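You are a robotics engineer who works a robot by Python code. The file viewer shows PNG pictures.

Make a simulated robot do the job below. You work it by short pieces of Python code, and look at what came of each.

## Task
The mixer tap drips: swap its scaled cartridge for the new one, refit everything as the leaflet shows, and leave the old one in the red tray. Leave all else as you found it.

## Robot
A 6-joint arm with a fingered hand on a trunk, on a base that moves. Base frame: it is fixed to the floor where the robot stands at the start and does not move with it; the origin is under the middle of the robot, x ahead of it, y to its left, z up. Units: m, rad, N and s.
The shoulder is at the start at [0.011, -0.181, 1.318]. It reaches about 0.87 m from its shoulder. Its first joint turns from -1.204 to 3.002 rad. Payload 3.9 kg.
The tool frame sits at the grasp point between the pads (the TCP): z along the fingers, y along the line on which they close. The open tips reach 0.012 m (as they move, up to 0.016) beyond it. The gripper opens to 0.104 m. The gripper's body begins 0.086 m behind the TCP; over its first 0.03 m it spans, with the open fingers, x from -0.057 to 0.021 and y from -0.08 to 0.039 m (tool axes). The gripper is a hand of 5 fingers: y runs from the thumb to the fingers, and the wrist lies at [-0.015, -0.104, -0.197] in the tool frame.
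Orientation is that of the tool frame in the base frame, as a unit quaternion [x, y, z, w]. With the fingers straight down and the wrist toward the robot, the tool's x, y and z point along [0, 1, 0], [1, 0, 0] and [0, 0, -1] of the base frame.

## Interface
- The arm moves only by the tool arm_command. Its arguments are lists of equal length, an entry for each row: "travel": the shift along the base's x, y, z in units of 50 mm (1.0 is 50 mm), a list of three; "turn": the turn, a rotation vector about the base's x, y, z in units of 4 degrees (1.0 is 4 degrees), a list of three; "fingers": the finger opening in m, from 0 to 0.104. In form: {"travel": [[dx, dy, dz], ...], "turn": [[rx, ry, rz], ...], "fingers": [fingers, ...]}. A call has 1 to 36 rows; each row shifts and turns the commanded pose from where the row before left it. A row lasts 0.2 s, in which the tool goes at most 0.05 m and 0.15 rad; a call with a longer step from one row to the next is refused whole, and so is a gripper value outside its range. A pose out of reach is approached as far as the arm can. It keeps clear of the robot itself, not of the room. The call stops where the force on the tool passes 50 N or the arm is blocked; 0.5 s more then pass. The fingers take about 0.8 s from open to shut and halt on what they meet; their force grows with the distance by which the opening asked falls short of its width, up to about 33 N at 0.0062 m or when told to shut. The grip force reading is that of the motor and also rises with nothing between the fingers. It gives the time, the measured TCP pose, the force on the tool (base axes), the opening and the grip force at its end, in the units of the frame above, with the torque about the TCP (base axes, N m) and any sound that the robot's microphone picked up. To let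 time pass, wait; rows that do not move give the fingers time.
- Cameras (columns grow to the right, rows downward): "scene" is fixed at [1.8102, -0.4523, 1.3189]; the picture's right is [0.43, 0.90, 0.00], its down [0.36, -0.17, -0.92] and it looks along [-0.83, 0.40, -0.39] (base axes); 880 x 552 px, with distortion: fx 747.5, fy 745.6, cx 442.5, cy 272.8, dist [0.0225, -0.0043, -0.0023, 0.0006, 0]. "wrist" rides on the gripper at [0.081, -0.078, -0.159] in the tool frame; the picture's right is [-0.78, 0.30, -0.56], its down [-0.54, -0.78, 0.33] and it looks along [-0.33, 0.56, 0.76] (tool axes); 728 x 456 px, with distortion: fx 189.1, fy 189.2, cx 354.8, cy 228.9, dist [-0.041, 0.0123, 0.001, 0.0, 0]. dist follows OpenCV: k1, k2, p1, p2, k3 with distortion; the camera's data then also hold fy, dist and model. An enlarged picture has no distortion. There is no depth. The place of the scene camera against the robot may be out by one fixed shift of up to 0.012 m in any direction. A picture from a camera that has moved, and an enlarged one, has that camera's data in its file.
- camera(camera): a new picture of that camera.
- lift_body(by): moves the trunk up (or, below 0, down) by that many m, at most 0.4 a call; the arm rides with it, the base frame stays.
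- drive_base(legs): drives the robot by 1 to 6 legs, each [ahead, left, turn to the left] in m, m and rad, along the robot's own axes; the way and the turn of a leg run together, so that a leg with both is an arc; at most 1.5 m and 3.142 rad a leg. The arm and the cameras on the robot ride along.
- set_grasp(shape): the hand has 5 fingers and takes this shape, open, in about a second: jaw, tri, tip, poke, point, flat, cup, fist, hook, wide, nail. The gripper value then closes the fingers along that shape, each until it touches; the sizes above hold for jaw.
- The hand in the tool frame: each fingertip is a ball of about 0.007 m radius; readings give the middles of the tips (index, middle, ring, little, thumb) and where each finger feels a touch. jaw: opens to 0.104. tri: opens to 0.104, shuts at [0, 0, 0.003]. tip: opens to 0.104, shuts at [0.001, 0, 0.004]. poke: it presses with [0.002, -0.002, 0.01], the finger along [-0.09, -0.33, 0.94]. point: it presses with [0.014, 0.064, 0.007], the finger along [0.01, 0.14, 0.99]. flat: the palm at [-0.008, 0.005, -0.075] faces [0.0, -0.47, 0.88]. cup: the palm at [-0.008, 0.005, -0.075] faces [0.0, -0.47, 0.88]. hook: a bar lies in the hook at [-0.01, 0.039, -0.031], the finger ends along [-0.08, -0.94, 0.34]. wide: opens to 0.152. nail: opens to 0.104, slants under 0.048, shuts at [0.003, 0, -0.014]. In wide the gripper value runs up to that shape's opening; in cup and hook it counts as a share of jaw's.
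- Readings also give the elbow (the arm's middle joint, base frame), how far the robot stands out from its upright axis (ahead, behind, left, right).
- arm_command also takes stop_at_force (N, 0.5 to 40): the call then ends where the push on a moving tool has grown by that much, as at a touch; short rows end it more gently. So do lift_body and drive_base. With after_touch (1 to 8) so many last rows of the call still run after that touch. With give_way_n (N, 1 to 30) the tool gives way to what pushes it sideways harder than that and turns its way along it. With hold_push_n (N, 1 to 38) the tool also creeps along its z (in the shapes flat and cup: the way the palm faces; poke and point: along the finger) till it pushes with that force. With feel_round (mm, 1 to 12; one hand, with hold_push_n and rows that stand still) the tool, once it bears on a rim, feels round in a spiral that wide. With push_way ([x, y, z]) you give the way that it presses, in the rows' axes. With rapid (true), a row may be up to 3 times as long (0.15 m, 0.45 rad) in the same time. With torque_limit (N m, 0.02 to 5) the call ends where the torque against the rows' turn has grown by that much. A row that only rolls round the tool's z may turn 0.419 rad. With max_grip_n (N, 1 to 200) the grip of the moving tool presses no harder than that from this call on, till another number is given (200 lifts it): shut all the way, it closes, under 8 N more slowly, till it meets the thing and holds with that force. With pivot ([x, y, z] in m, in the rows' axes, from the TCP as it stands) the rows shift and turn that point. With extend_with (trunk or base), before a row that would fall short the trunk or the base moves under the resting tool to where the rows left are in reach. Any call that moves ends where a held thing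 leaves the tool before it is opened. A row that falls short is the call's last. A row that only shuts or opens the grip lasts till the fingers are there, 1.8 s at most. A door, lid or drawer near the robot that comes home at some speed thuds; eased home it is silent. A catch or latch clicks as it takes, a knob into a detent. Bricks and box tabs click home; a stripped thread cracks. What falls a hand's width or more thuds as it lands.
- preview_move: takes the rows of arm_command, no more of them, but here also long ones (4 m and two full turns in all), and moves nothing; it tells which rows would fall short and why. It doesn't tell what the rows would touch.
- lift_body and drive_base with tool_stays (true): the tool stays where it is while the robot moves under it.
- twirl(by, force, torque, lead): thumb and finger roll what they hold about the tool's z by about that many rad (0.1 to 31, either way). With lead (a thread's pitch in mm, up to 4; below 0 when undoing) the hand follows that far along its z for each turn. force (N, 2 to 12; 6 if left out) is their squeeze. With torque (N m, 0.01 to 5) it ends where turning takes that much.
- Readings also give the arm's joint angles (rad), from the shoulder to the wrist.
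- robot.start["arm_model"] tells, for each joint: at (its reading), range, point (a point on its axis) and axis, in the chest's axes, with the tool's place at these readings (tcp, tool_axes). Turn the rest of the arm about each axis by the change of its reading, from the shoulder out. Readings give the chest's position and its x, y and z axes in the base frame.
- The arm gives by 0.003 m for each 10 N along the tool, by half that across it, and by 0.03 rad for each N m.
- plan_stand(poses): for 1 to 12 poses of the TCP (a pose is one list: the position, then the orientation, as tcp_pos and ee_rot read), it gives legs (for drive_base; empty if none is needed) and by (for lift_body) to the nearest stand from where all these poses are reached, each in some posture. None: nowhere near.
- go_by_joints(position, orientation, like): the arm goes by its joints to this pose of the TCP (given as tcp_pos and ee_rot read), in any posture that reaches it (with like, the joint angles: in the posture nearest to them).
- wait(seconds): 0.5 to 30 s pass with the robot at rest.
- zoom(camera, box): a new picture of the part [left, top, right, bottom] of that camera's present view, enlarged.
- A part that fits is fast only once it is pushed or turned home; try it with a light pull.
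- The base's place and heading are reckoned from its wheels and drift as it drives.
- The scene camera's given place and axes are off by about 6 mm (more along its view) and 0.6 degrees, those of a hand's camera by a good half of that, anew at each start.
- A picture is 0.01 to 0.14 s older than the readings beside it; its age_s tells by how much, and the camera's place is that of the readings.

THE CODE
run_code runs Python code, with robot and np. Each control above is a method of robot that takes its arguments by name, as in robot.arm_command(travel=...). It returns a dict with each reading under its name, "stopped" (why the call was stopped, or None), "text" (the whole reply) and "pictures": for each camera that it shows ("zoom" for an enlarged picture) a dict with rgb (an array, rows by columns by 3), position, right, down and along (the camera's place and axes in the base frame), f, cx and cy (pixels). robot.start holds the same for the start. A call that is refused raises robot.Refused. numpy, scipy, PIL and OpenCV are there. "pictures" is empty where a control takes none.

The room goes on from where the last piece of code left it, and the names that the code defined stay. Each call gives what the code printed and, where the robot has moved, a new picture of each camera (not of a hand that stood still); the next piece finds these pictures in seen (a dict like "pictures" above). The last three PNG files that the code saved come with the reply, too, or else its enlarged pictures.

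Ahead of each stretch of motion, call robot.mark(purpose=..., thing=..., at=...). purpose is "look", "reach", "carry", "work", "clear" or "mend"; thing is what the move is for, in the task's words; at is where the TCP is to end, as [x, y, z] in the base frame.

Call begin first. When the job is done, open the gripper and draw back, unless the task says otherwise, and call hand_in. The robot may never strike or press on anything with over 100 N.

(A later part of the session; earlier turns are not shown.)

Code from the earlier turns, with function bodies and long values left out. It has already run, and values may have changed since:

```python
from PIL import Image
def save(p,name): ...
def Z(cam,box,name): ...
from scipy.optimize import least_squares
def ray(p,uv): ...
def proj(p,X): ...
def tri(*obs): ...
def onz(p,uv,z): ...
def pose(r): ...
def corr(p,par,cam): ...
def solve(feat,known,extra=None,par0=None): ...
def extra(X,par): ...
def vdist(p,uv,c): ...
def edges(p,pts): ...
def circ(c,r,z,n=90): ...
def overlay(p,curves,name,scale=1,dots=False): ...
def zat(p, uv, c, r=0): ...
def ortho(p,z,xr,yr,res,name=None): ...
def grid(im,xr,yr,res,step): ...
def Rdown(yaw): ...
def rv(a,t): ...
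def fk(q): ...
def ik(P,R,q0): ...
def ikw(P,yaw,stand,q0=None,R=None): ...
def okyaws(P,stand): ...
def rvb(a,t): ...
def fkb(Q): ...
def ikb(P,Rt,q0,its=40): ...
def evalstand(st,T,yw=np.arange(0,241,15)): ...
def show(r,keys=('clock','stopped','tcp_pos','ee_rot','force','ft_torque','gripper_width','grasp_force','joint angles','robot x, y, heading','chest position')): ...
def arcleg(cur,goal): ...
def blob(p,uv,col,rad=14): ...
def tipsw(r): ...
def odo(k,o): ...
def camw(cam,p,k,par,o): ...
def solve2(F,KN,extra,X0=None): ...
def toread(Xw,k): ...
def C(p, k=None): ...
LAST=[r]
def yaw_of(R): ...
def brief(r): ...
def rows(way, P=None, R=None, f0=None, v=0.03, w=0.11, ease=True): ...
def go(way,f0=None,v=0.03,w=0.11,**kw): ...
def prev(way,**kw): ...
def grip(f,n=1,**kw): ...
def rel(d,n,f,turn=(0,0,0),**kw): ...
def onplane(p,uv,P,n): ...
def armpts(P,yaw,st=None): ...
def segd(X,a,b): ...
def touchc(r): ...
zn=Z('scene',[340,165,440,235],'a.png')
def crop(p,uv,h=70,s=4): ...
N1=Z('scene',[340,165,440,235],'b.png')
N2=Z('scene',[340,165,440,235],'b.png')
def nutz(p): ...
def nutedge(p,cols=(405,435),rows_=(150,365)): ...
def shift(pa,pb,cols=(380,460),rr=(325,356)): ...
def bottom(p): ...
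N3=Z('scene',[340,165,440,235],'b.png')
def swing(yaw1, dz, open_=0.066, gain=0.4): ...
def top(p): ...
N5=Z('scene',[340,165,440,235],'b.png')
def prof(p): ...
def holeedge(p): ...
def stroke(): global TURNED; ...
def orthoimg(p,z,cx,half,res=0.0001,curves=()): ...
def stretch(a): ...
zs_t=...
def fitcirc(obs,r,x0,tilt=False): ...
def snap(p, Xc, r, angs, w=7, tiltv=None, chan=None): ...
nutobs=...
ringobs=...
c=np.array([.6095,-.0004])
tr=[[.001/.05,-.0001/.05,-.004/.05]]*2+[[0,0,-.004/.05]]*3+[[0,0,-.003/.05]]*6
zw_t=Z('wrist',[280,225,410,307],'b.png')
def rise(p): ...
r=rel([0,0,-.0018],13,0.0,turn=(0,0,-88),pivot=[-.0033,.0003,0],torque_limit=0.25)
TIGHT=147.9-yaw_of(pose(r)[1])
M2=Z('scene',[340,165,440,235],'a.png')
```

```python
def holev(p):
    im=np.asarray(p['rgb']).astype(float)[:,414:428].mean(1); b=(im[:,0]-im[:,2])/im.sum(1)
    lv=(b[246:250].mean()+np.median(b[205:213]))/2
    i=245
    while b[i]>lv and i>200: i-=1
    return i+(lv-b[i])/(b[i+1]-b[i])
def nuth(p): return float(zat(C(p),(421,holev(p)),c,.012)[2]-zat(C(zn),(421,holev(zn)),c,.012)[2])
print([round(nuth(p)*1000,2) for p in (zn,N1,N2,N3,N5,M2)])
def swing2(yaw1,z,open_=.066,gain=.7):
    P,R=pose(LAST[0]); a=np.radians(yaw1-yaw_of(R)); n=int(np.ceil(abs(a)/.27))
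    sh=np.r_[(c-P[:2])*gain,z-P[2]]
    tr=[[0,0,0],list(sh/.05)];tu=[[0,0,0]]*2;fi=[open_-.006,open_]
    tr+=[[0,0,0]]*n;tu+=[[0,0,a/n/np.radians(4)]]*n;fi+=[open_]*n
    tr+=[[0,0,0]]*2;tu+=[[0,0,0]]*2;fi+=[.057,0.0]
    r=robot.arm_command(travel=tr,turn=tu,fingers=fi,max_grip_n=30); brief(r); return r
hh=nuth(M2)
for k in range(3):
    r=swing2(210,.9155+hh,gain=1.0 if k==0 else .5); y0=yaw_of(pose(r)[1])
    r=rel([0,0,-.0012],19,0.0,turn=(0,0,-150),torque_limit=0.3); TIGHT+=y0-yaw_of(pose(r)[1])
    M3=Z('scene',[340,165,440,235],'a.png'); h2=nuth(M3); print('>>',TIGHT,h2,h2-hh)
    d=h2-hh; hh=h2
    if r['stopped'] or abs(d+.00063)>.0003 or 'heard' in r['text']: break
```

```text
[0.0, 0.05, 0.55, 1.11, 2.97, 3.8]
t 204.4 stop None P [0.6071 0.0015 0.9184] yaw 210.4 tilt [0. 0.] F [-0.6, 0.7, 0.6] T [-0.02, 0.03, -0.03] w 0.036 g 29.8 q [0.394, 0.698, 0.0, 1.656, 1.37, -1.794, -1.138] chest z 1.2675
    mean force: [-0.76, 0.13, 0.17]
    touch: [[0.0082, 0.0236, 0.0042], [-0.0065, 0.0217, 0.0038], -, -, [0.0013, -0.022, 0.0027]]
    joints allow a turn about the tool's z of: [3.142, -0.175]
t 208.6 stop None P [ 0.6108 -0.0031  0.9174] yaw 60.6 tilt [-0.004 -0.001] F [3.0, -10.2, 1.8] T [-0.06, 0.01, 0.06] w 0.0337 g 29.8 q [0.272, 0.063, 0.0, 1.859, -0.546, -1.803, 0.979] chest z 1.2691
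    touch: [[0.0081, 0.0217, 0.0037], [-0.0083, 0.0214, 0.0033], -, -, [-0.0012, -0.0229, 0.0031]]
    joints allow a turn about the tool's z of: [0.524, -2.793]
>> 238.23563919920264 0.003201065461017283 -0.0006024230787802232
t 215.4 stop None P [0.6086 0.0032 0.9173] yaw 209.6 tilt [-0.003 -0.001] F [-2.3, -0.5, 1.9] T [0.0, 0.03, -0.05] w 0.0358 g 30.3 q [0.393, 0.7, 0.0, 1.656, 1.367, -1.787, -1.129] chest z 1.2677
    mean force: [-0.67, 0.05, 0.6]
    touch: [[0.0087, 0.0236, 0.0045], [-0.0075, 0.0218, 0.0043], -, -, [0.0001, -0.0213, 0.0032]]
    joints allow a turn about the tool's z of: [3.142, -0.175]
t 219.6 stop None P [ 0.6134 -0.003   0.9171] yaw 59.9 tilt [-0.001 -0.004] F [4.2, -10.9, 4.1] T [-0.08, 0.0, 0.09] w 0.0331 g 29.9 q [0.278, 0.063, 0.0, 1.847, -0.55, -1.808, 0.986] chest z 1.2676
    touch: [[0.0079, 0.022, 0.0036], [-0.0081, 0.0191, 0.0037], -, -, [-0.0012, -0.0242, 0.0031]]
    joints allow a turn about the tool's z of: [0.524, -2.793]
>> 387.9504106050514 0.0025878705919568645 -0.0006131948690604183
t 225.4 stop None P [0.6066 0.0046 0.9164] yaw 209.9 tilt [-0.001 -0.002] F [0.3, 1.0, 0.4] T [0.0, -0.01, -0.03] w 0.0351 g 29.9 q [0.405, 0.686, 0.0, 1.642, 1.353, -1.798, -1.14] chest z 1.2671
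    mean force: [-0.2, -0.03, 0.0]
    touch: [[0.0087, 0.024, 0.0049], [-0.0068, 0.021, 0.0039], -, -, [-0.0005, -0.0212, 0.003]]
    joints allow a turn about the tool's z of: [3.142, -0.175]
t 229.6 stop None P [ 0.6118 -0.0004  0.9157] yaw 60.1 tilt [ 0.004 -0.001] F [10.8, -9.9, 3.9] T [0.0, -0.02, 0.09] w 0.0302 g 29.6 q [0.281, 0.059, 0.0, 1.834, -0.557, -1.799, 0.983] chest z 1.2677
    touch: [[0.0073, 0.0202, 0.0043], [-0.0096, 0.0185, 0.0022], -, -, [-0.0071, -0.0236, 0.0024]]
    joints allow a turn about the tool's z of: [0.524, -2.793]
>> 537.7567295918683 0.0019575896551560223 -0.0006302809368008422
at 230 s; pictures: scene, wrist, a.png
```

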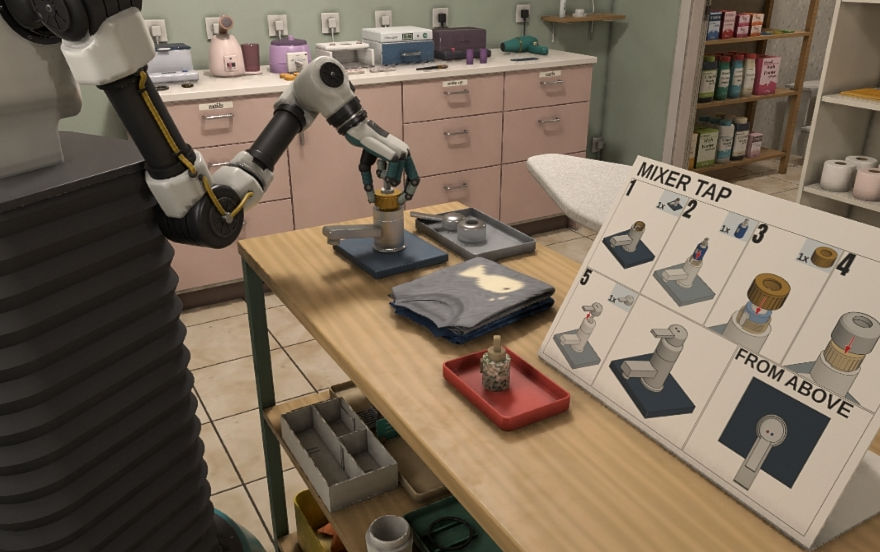

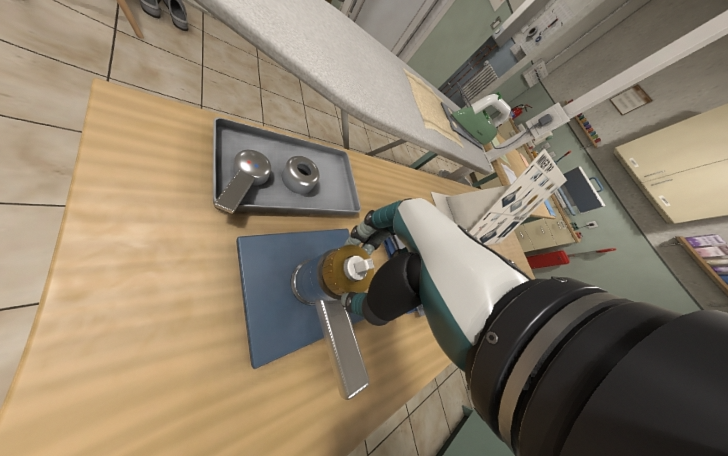

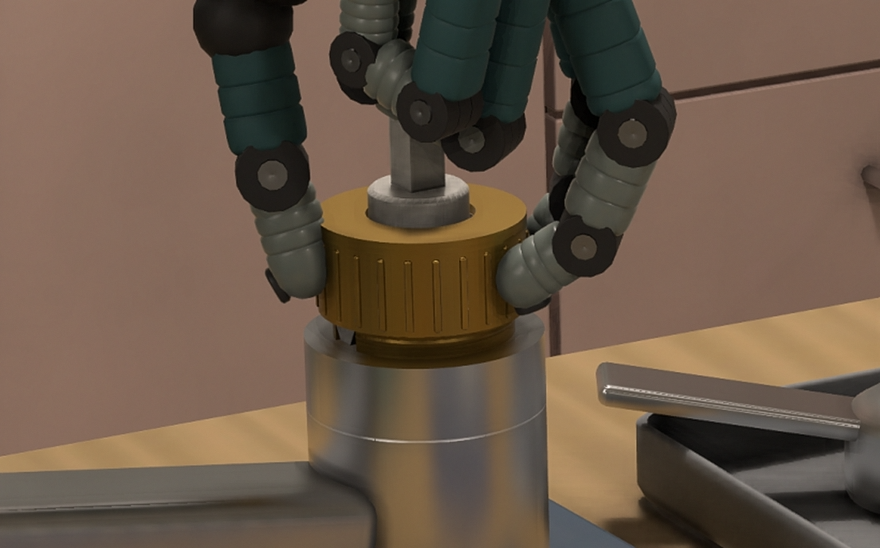

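```python
def swing3(yaw1,z,sh0=(0,0),open_=.066,gain=.6,grip_n=30):
    P,R=pose(LAST[0]); a=np.radians(yaw1-yaw_of(R)); n=int(np.ceil(abs(a)/.27))
    tr=[[sh0[0]/.1,sh0[1]/.1,0]]*2+[[0,0,0]]*n;tu=[[0,0,0]]*2+[[0,0,a/n/np.radians(4)]]*n;fi=[open_-.006,open_]+[open_]*n
    r=robot.arm_command(travel=tr,turn=tu,fingers=fi); brief(r)
    P,R=pose(r); sh=np.r_[(c-P[:2])*gain,(z-P[2])*gain]
    r=robot.arm_command(travel=[list(sh/.05),[0,0,0],[0,0,0]],turn=[[0,0,0]]*3,fingers=[.057,0.0,0.0],max_grip_n=grip_n); brief(r); return r
for k in range(3):
    r=swing3(210,.9155+hh,sh0=(.003,-.0045) if k==0 else (0,0)); y0=yaw_of(pose(r)[1])
    r=rel([0,0,-.0008],19,0.0,turn=(0,0,-150),torque_limit=0.3); TIGHT+=y0-yaw_of(pose(r)[1])
    M3=Z('scene',[340,165,440,235],'a.png'); h2=nuth(M3); print('>>',TIGHT,h2,h2-hh)
    d=h2-hh; hh=h2
    if r['stopped'] or abs(d+.00063)>.0003 or 'heard' in r['text'] or np.linalg.norm(r['force'])>10: break
```

```text
t 232.5 stop None P [ 0.6092 -0.0017  0.915 ] yaw 210.4 tilt [-0.006 -0.003] F [-0.5, 0.7, 0.1] T [-0.04, -0.01, 0.04] w 0.0657 g 0.1 q [0.38, 0.702, 0.0, 1.662, 1.375, -1.782, -1.14] chest z 1.2677
    joints allow a turn about the tool's z of: [3.142, -0.175]
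t 234.6 stop None P [0.6097 0.0001 0.9159] yaw 210.0 tilt [-0.003 -0.005] F [-1.4, 0.5, 0.1] T [-0.02, -0.02, 0.0] w 0.0364 g 21.6 q [0.386, 0.703, 0.0, 1.66, 1.374, -1.784, -1.134] chest z 1.2677
    mean force: [-0.6, 0.6, -0.05]
    touch: [[0.0083, 0.0243, 0.0044], [-0.0082, 0.0231, 0.0044], -, -, [0.0016, -0.0222, 0.0031]]
    joints allow a turn about the tool's z of: [3.142, -0.175]
t 238.8 stop None P [ 0.6091 -0.0028  0.9156] yaw 60.0 tilt [-0.005 -0.003] F [0.2, -8.2, -0.5] T [-0.04, -0.02, 0.07] w 0.0332 g 30.0 q [0.272, 0.059, 0.0, 1.852, -0.55, -1.803, 0.99] chest z 1.2673
    touch: [[0.0068, 0.022, 0.0048], [-0.0083, 0.0206, 0.0033], -, -, [-0.0005, -0.0237, 0.0029]]
    joints allow a turn about the tool's z of: [0.524, -2.793]
>> 687.7722579858913 0.0012643329756967248 -0.0006932566794592976
t 243.7 stop None P [0.6089 0.     0.9161] yaw 210.2 tilt [-0.003 -0.005] F [-0.6, -0.5, 0.2] T [0.0, 0.01, 0.02] w 0.0654 g 0.0 q [0.386, 0.702, 0.0, 1.662, 1.372, -1.785, -1.134] chest z 1.2683
    joints allow a turn about the tool's z of: [3.142, -0.175]
t 245.8 stop None P [ 0.6092 -0.0006  0.9175] yaw 209.9 tilt [-0.001 -0.002] F [-1.2, -0.9, -0.7] T [-0.01, -0.02, 0.04] w 0.0363 g 20.8 q [0.384, 0.703, 0.0, 1.663, 1.37, -1.785, -1.131] chest z 1.2683
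    mean force: [-1.43, -0.89, 0.23]
    touch: [[0.0076, 0.0243, 0.0042], [-0.0078, 0.0228, 0.0041], -, -, [0.002, -0.0215, 0.0031]]
    joints allow a turn about the tool's z of: [3.142, -0.175]
t 250.1 stop None P [ 0.6097 -0.0035  0.9162] yaw 59.7 tilt [-0.001  0.002] F [-2.3, -5.9, 0.0] T [-0.11, 0.02, 0.05] w 0.0341 g 29.6 q [0.272, 0.056, 0.0, 1.852, -0.559, -1.801, 0.988] chest z 1.268
    touch: [[0.0077, 0.022, 0.0037], [-0.0077, 0.0227, 0.0041], -, -, [-0.0002, -0.0238, 0.0025]]
    joints allow a turn about the tool's z of: [0.524, -2.793]
>> 837.9406108455707 0.0008718102522484728 -0.000392522723448252
t 254.6 stop None P [ 0.6081 -0.0013  0.9155] yaw 210.8 tilt [-0.003 -0.005] F [0.0, 0.7, -0.5] T [0.02, 0.02, -0.01] w 0.0658 g 0.0 q [0.387, 0.7, 0.0, 1.66, 1.375, -1.794, -1.141] chest z 1.2678
    joints allow a turn about the tool's z of: [3.142, -0.175]
t 256.3 stop None P [0.6102 0.0003 0.9155] yaw 210.5 tilt [-0.    -0.004] F [-2.5, 0.0, 1.1] T [0.01, 0.0, 0.07] w 0.0379 g 30.2 q [0.387, 0.703, 0.0, 1.658, 1.375, -1.791, -1.14] chest z 1.2678
    mean force: [-1.02, 0.18, 0.02]
    touch: [[0.0097, 0.0253, 0.0035], [-0.0076, 0.0246, 0.0038], -, -, [0.0014, -0.0212, 0.0024]]
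    joints allow a turn about the tool's z of: [3.142, -0.175]
t 260.6 stop None P [ 0.6099 -0.0023  0.9155] yaw 60.5 tilt [-0.004 -0.001] F [-4.6, -7.0, 0.1] T [-0.07, 0.07, 0.06] w 0.0339 g 29.8 q [0.271, 0.063, 0.0, 1.857, -0.545, -1.803, 0.983] chest z 1.2685
    touch: [[0.0069, 0.022, 0.004], [-0.0085, 0.0209, 0.0033], -, -, [0.0002, -0.0232, 0.0024]]
    joints allow a turn about the tool's z of: [0.524, -2.793]
>> 987.9957474723067 0.0003000008895250872 -0.0005718093627233856
at 261 s; pictures: scene, wrist, a.png
```

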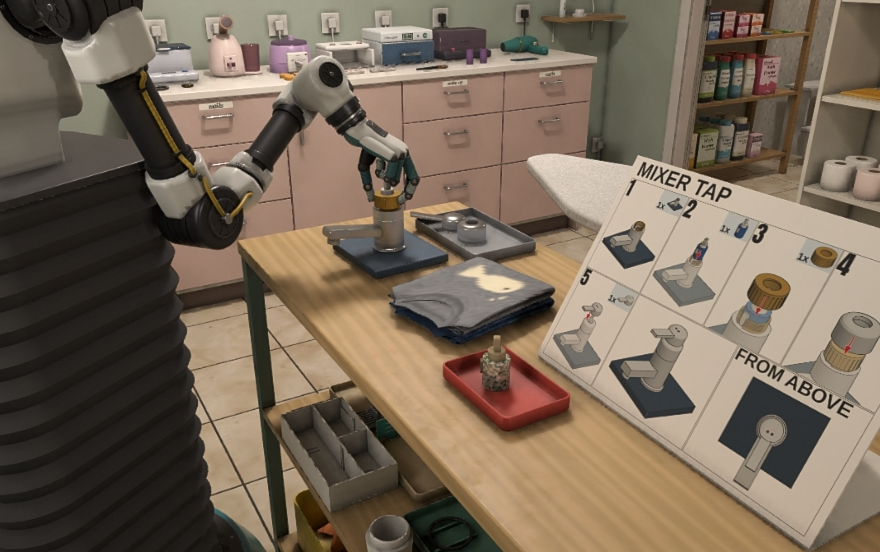

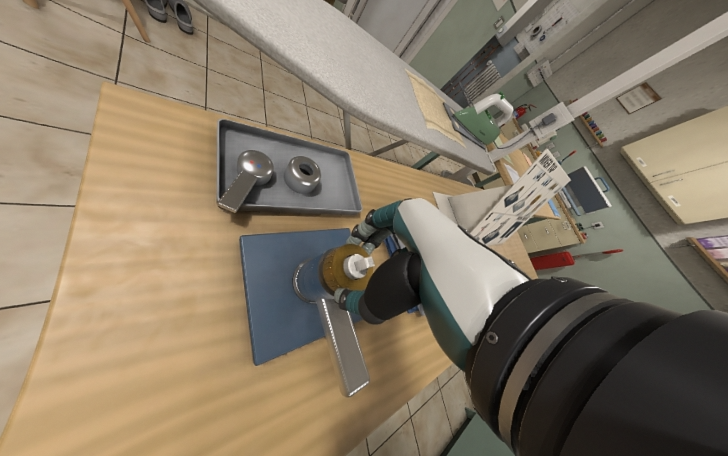

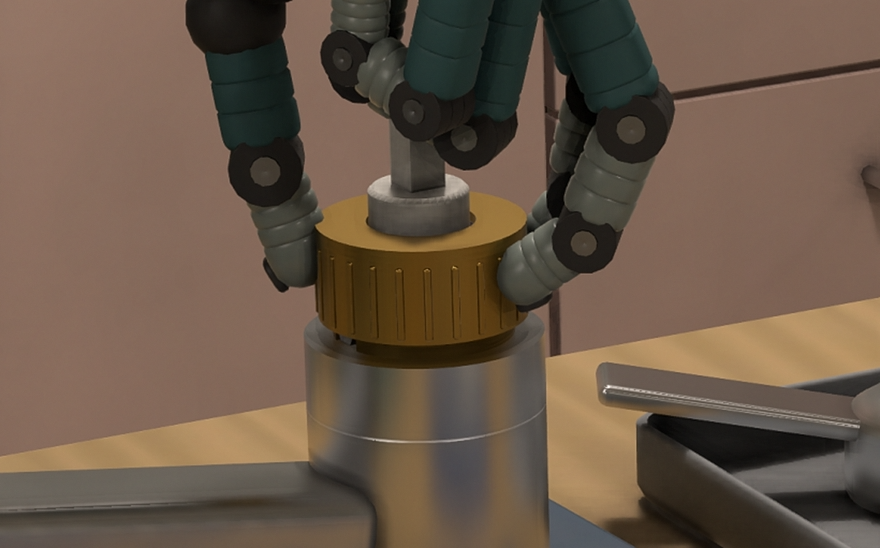

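```python
print(bottom(zn),bottom(M3))
r=swing3(205,.9155); y0=yaw_of(pose(r)[1])
tu=[[0,0,-7/4]]*6+[[0,0,-3.4/4]]*30
r=robot.arm_command(travel=[[0,-.0005/36/.05,-.0005/36/.05]]*36,turn=tu,fingers=[0.0]*36,torque_limit=0.35); brief(r)
TIGHT+=y0-yaw_of(pose(r)[1])
M4=Z('scene',[340,165,440,235],'a.png'); print('>>',TIGHT,nuth(M4),bottom(M4))
```

```text
(np.float64(346.88), np.float64(0.89997)) (np.float64(345.28), np.float64(0.90034))
t 264.9 stop None P [0.61   0.0017 0.9176] yaw 205.3 tilt [-0.006 -0.001] F [0.4, -0.1, 0.3] T [0.01, 0.0, -0.01] w 0.0677 g 0.0 q [0.347, 0.731, 0.0, 1.7, 1.379, -1.714, -1.058] chest z 1.2685
    joints allow a turn about the tool's z of: [2.967, -0.349]
t 267.6 stop None P [ 0.6101 -0.0024  0.9163] yaw 205.0 tilt [-0.003 -0.001] F [0.4, 1.0, 0.1] T [0.01, -0.02, -0.03] w 0.0346 g 29.7 q [0.339, 0.733, 0.0, 1.709, 1.375, -1.707, -1.051] chest z 1.2683
    mean force: [0.71, 0.04, 0.13]
    touch: [[0.0093, 0.0246, 0.0036], [-0.007, 0.024, 0.0039], -, -, [0.0, -0.0213, 0.0028]]
    joints allow a turn about the tool's z of: [2.967, -0.349]
t 276.9 stop stopped in row 35: the torque grew by the amount asked; the commanded pose is now the measured one P [ 0.6077 -0.0023  0.9152] yaw 67.9 tilt [-0.012  0.002] F [-2.2, -2.1, -0.4] T [0.0, 0.04, 0.26] w 0.0332 g 30.0 q [0.237, 0.079, 0.0, 1.906, -0.483, -1.749, 0.89] chest z 1.2679
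    touch: [[0.0081, 0.0221, 0.0036], [-0.0081, 0.0228, 0.0037], -, -, [-0.0001, -0.0226, 0.0032]]
    joints allow a turn about the tool's z of: [0.524, -2.793]
    stopped in row 35: the torque grew by the amount asked; the commanded pose is now the measured one
>> 1125.1476169497719 -0.0002488767168870032 (np.float64(347.32), np.float64(0.89986))
at 277 s; pictures: scene, wrist, a.png
```

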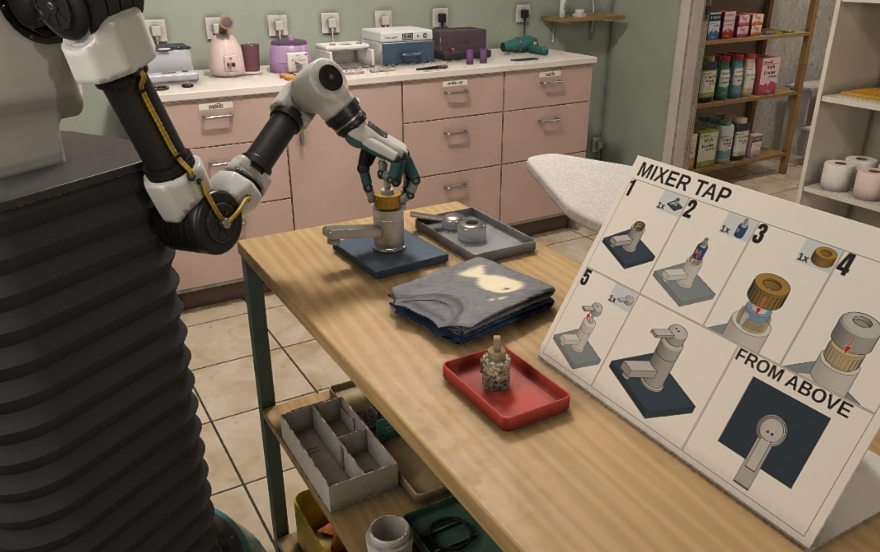

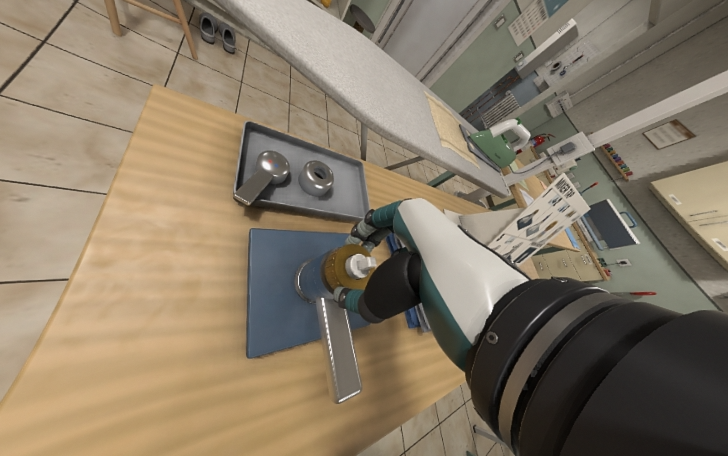

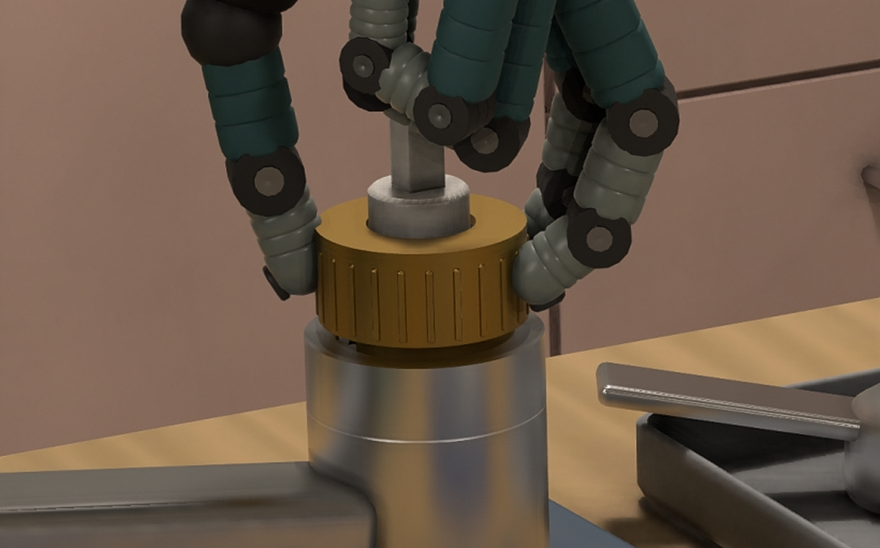

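```python
robot.mark(purpose='clear',thing='cartridge nut',at=[*c,0.97])
r=robot.arm_command(travel=[[0,0,0],[0,0,0],[0,0,.2],[0,0,.4],[0,0,.5]],turn=[[0,0,0]]*3+[[0,0,.5],[0,0,1]],fingers=[.056,.066,.068,.07,.07]); brief(r)
domec=np.array([.5988,.1725])
robot.mark(purpose='reach',thing='dome cover of the tap',at=[*domec,0.823])
r=go([([.606,.06,.975],92,.071),([.60,.145,.935],110,.071),([*domec,.885],115,.071),([*domec,.852],115,.071,.017)],v=.028)
zw_v=Z('wrist',[280,220,410,302],'b.png'); zw_v['k']=3
overlay(zw_v,[circ(domec,.0125,.838),circ(domec,.0277,.805)],'b.png',1.5)
zs_v=Z('scene',[420,190,520,260],'a.png')
```

```text
t 279.2 stop None P [ 0.6083 -0.0025  0.9692] yaw 73.8 tilt [-0.008  0.003] F [0.5, -1.0, -0.6] T [0.02, -0.02, -0.01] w 0.0684 g 0.1 q [0.316, 0.115, 0.0, 2.014, -0.424, -1.876, 0.738] chest z 1.2679
    joints allow a turn about the tool's z of: [0.349, -2.618]
t 282.0 stop None P [0.5997 0.1719 0.852 ] yaw 114.6 tilt [0.001 0.004] F [-0.3, -0.1, 0.1] T [0.0, -0.03, -0.01] w 0.0697 g 0.1 q [0.511, 0.419, 0.0, 1.251, 0.29, -1.122, 0.133] chest z 1.2692
    joints allow a turn about the tool's z of: [1.571, -0.873]
at 282 s; pictures: scene, wrist, b.png, a.png
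```

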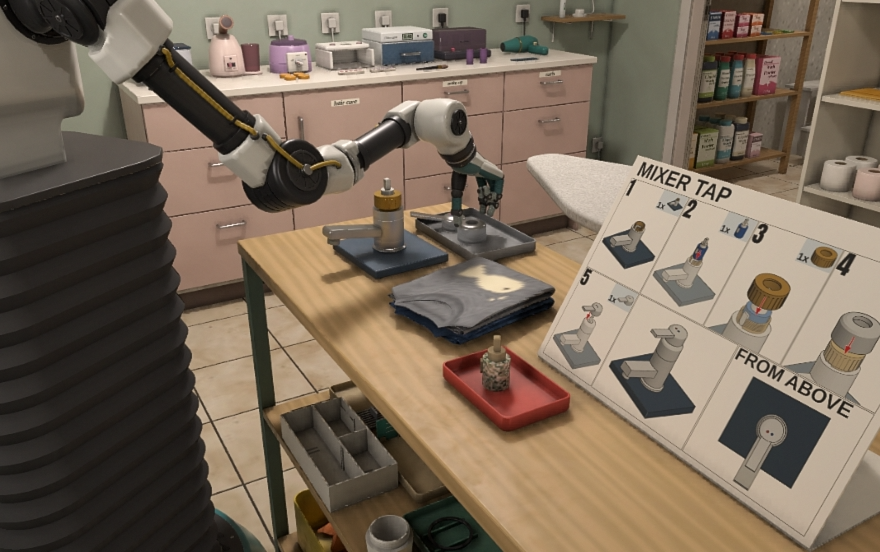

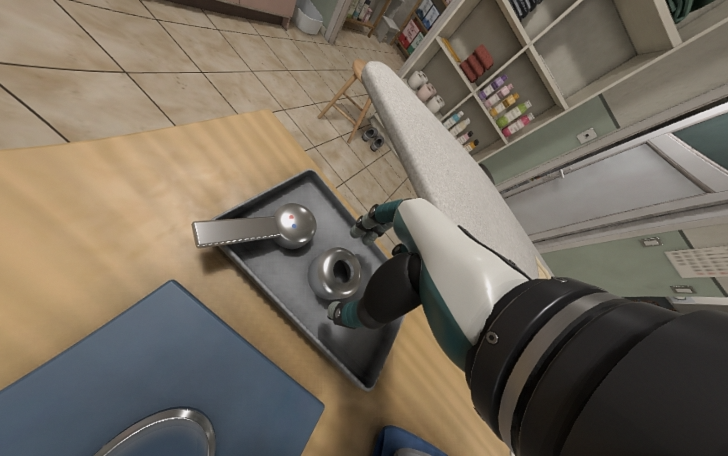

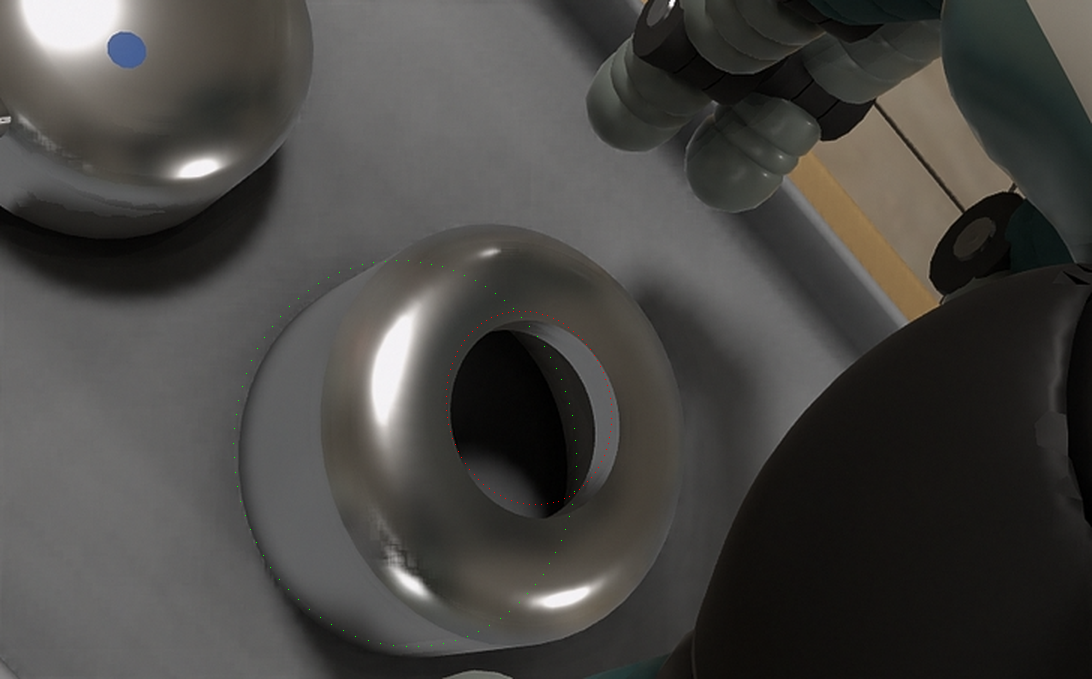

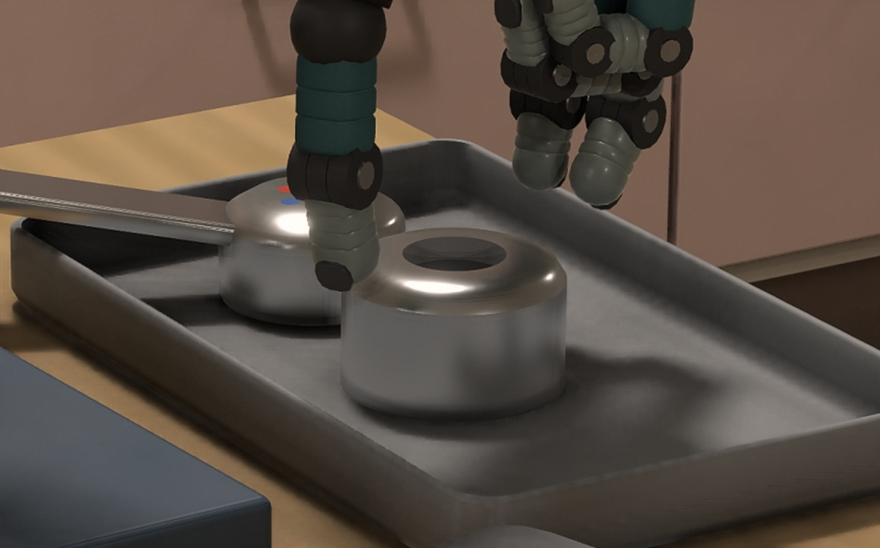

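```python
tg=[.6002,.1722,.8235]
r=go([(tg,115,.069,.008),(tg,115,.062),(tg,115,.058),(tg,115,0.0),(tg,115,0.0)],max_grip_n=26)
print(r['fingertips']);print(touchc(r)); G_dome2=r
if r['touch'][0] and r['touch'][1] and r['touch'][4]:
    robot.mark(purpose='carry',thing='dome cover of the tap',at=[*c,0.915])
    r=go([([.6002,.1722,.85],115,0,.014),([.601,.16,.905],117,0),([.604,.11,.96],126,0),([.608,.04,.981],137,0),([*c,.979],142,0,.016),([*c,.949],142,0,.008)],v=.028)
    print(r['fingertips'])
    zs_t=Z('scene',[340,155,440,225],'a.png')
    zw_t=Z('wrist',[280,220,420,308],'b.png'); zw_t['k']=3
```

```text
t 284.9 stop None P [0.5998 0.172  0.8241] yaw 115.3 tilt [-0.002 -0.009] F [0.0, -0.7, 0.5] T [0.0, -0.03, -0.01] w 0.0453 g 26.3 q [0.517, 0.403, 0.0, 1.161, 0.297, -1.045, 0.099] chest z 1.2692
    mean force: [-0.13, -0.09, -0.24]
    touch: [[0.0078, 0.026, 0.0041], [-0.0081, 0.0247, 0.0043], -, -, [0.0002, -0.0274, 0.0025]]
    joints allow a turn about the tool's z of: [1.396, -0.873]
[[0.0091, 0.0307, 0.0042], [-0.0105, 0.0284, 0.004], [-0.0257, -0.0069, -0.0585], [-0.0363, -0.0081, -0.0639], [-0.0008, -0.0332, 0.0031]]
(array([ 0.002 , -0.0004]), np.float64(0.027047960832437615), array([0.5982, 0.1708, 0.8205]))
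t 289.6 stop None P [0.6085 0.0002 0.9484] yaw 142.1 tilt [-0.004  0.005] F [0.2, 0.2, 0.2] T [-0.01, 0.02, -0.01] w 0.041 g 25.8 q [0.035, 0.805, 0.0, 2.147, 0.761, -1.333, 0.202] chest z 1.2683
    touch: [[0.0081, 0.0257, 0.0037], [-0.0062, 0.0255, 0.0044], -, -, [0.001, -0.0285, 0.0033]]
    joints allow a turn about the tool's z of: [1.745, -1.396]
[[0.0083, 0.0297, 0.0042], [-0.0084, 0.0282, 0.0043], [-0.0267, -0.0042, -0.0662], [-0.0374, -0.0056, -0.0698], [0.0012, -0.0332, 0.0029]]
at 290 s; pictures: scene, wrist, a.png, b.png
```

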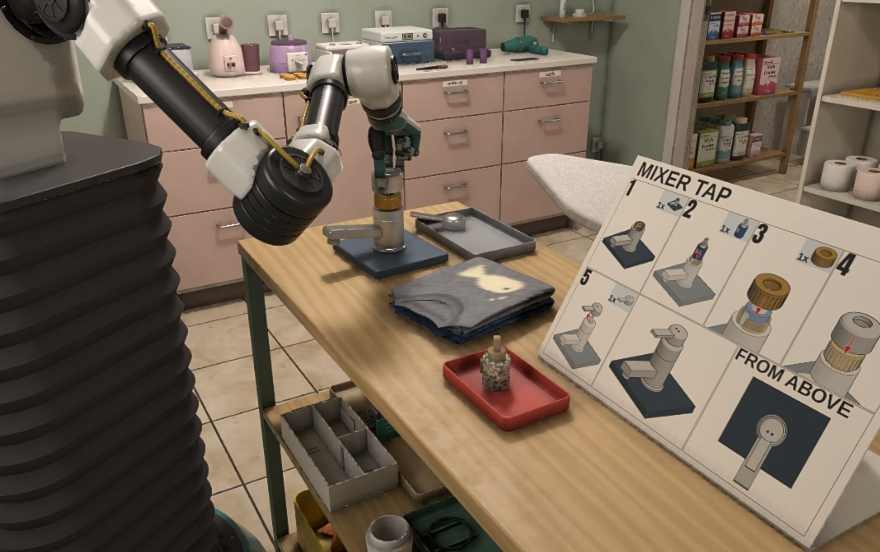

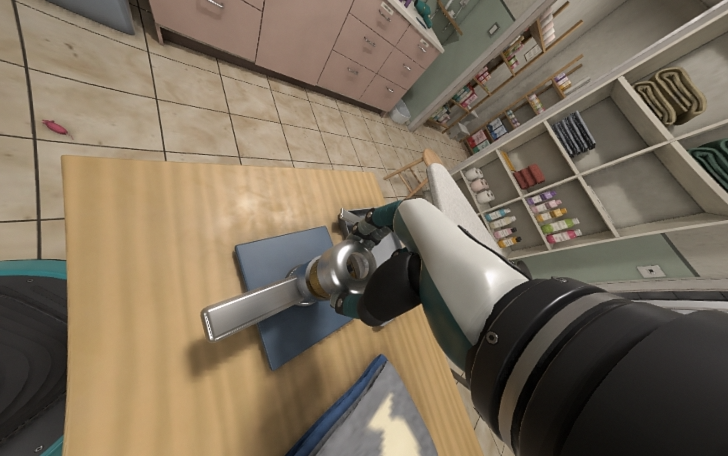

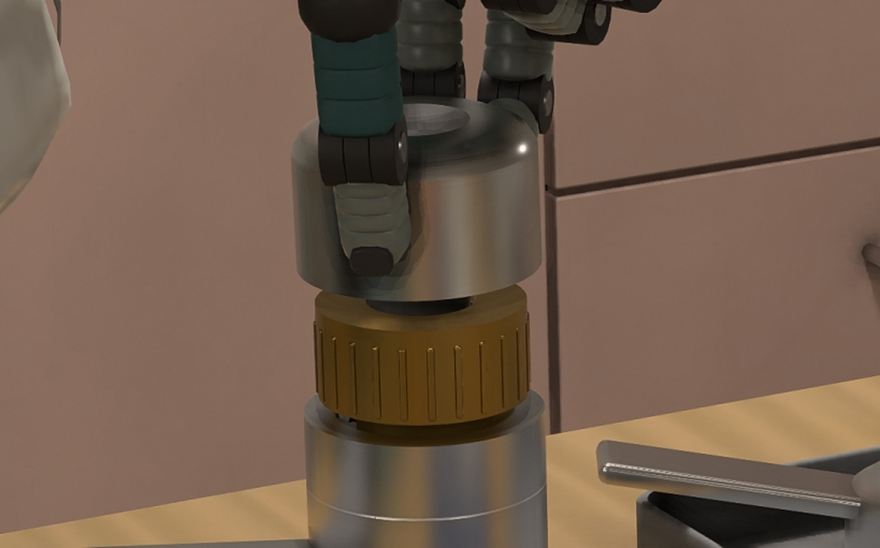

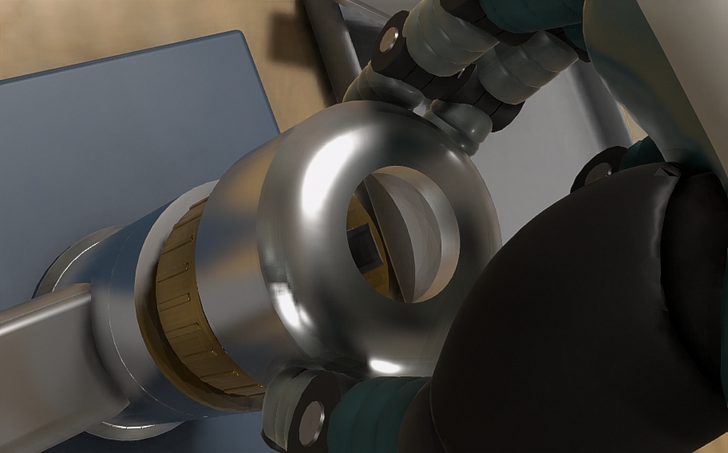

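```python
def circfit(ps,angsets,r,x0,w=7):
    x=np.array(x0,float)
    for it in range(2):
        obs=[(p,snap(p,x,r,a,w if it==0 else 3)) for p,a in zip(ps,angsets)]
        x,e=fitcirc(obs,r,x)
    return x,e,obs
dm=fitcirc([(zw_t,[(195,262),(200,222),(218,182),(204,312),(226,352),(258,382)]),(zs_t,[(420,301),(350,296),(490,293),(525,283),(305,281),(297.5,268),(541.5,265)])],.0277,[*c,.93]);print('dome bottom',dm)
bd_=fitcirc([(zw_t,[(135,280),(143,245),(165,212),(200,186),(143,332),(168,378),(205,403)]),(zs_t,[(425,446),(350,440),(500,437),(535,423),(312,425),(304.5,410),(545,406)])],.0277,[*c,.896]);print('body top',bd_)
for n,uvs in [('dome',[(296,250),(541,245)]),('body',[(305,430),(545.5,425)]),('nut',[(315,305),(527,300)])]:
    d=[vdist(C(zs_t),uv,c) for uv in uvs];print(n,np.round(d,4),np.mean(d).round(4))
Image.fromarray(stretch(np.hstack([orthoimg(zw_t,.8965,c,.033,res=.00013,curves=[(.0277,'red')]),orthoimg(zw_t,.930,c,.033,res=.00013,curves=[(.0277,'red')]),orthoimg(zw_t,.963,c,.033,res=.00013,curves=[(.0125,'red')])]))).save('a.png')
```

```text
dome bottom (array([ 0.6075, -0.0006,  0.929 ]), np.float64(1.72))
body top (array([ 0.6081, -0.0004,  0.8955]), np.float64(1.37))
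dome [-0.0276  0.0271] -0.0002
body [-0.0273  0.0272] -0.0001
nut [-0.0239  0.0237] -0.0001
at 290 s; pictures: a.png
```

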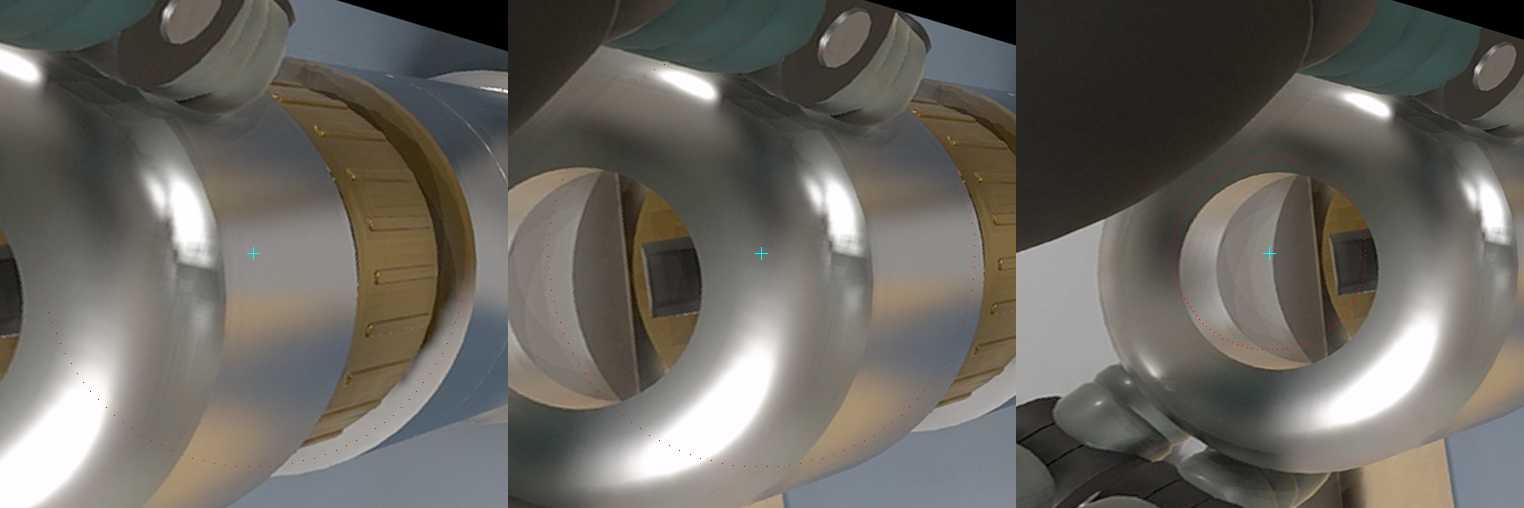

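```python
robot.mark(purpose='work',thing='dome cover of the tap',at=[*c,0.915])
tr=[[.0007/.05,.0001/.05,-.003/.05]]+[[0,0,-.0035/.05]]*10
r=robot.arm_command(travel=tr,turn=[[0,0,0]]*len(tr),fingers=[0.0]*len(tr),stop_at_force=5); brief(r)
D1=Z('scene',[340,165,440,235],'a.png')
```

```text
t 292.6 stop stopped in row 11: the force on the tool changed by as much as was asked; the commanded pose now lies on the row's line, as far along as the tool got P [ 0.6098 -0.0007  0.9146] yaw 142.0 tilt [-0.001  0.002] F [0.2, -2.9, 0.8] T [-0.04, -0.07, -0.08] w 0.0404 g 25.6 q [0.009, 0.723, 0.0, 2.089, 0.7, -1.299, 0.129] chest z 1.2679
    touch: [[0.0083, 0.0248, 0.0042], [-0.0053, 0.025, 0.0041], -, -, [-0.0006, -0.0285, 0.0027]]
    joints allow a turn about the tool's z of: [1.92, -1.396]
    heard: snap
    stopped in row 11: the force on the tool changed by as much as was asked; the commanded pose now lies on the row's line, as far along as the tool got
at 293 s; pictures: scene, wrist, a.png
```

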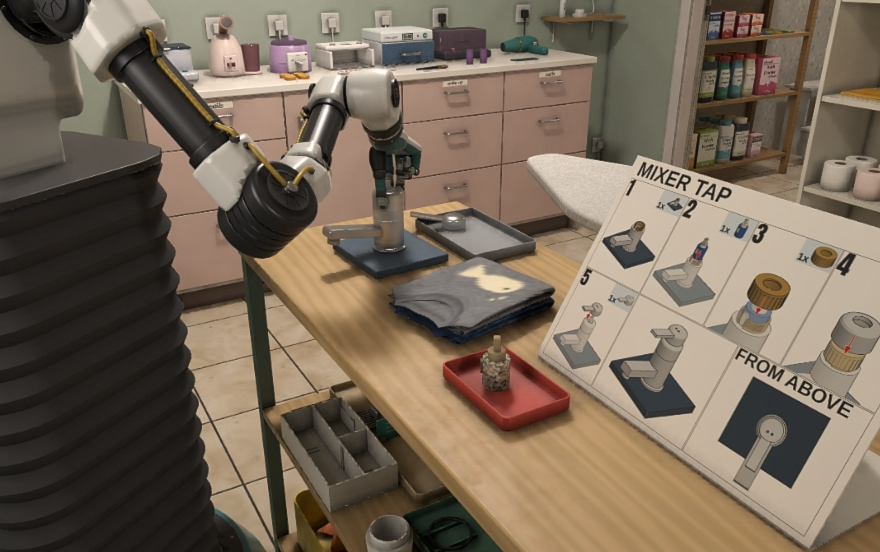

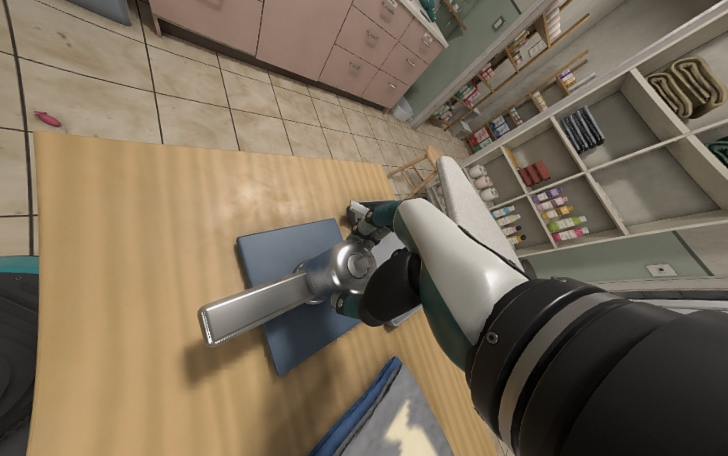

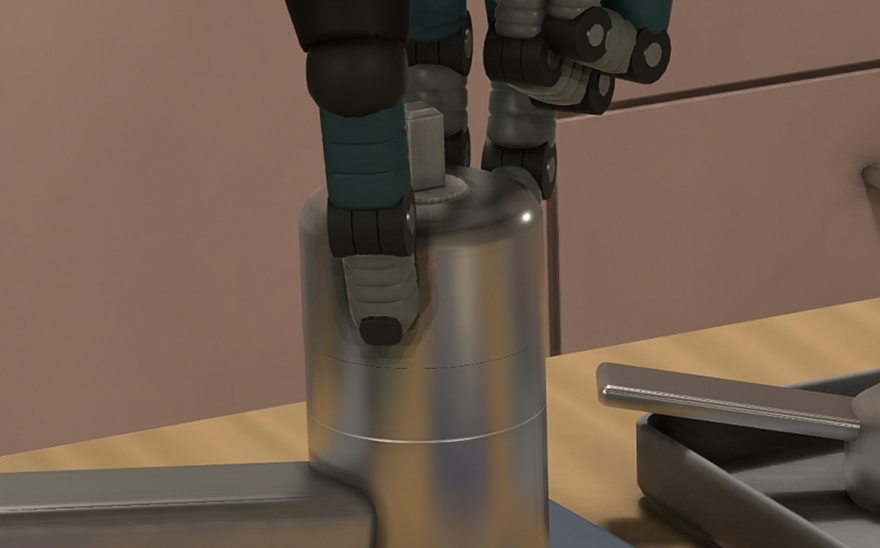

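```python
robot.mark(purpose='clear',thing='dome cover of the tap',at=[*c,0.97])
r=robot.arm_command(travel=[[0,0,0],[0,0,0],[0,0,.2],[0,0,.4],[0,0,.5]],turn=[[0,0,0]]*5,fingers=[.062,.072,.073,.073,.073]); brief(r)
levc=np.array([.5262,.1682])
robot.mark(purpose='reach',thing='lever of the mixer tap',at=[*levc,0.818])
r=go([([.58,.06,.975],137,.07),([.54,.14,.935],131,.066),([*levc,.885],130,.066),([*levc,.848],130,.066,.018)],v=.028)
zw_v=Z('wrist',[255,220,405,314],'b.png'); zw_v['k']=3
zs_v=Z('scene',[400,190,500,260],'a.png')
ST=Z('scene',[340,165,440,235],'c.png')
overlay(zw_v,[circ(levc,.024,.826),circ(levc,.024,.805),np.array([[*levc,.832]])],'b.png',1.5)
```

```text
t 294.8 stop None P [0.609  0.0002 0.9684] yaw 142.2 tilt [-0.005  0.006] F [-0.4, -0.1, 0.0] T [-0.02, 0.02, 0.02] w 0.0733 g 0.0 q [0.052, 0.864, 0.0, 2.178, 0.806, -1.349, 0.25] chest z 1.2682
    joints allow a turn about the tool's z of: [1.571, -1.396]
t 298.5 stop None P [0.5268 0.1691 0.8495] yaw 129.7 tilt [0.002 0.001] F [-0.3, -0.5, 0.5] T [0.04, -0.02, 0.02] w 0.0682 g 0.0 q [0.66, 0.316, 0.0, 1.082, 0.361, -1.103, -0.175] chest z 1.2681
    joints allow a turn about the tool's z of: [1.396, -0.698]
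at 299 s; pictures: scene, wrist, a.png, c.png, b.png
```

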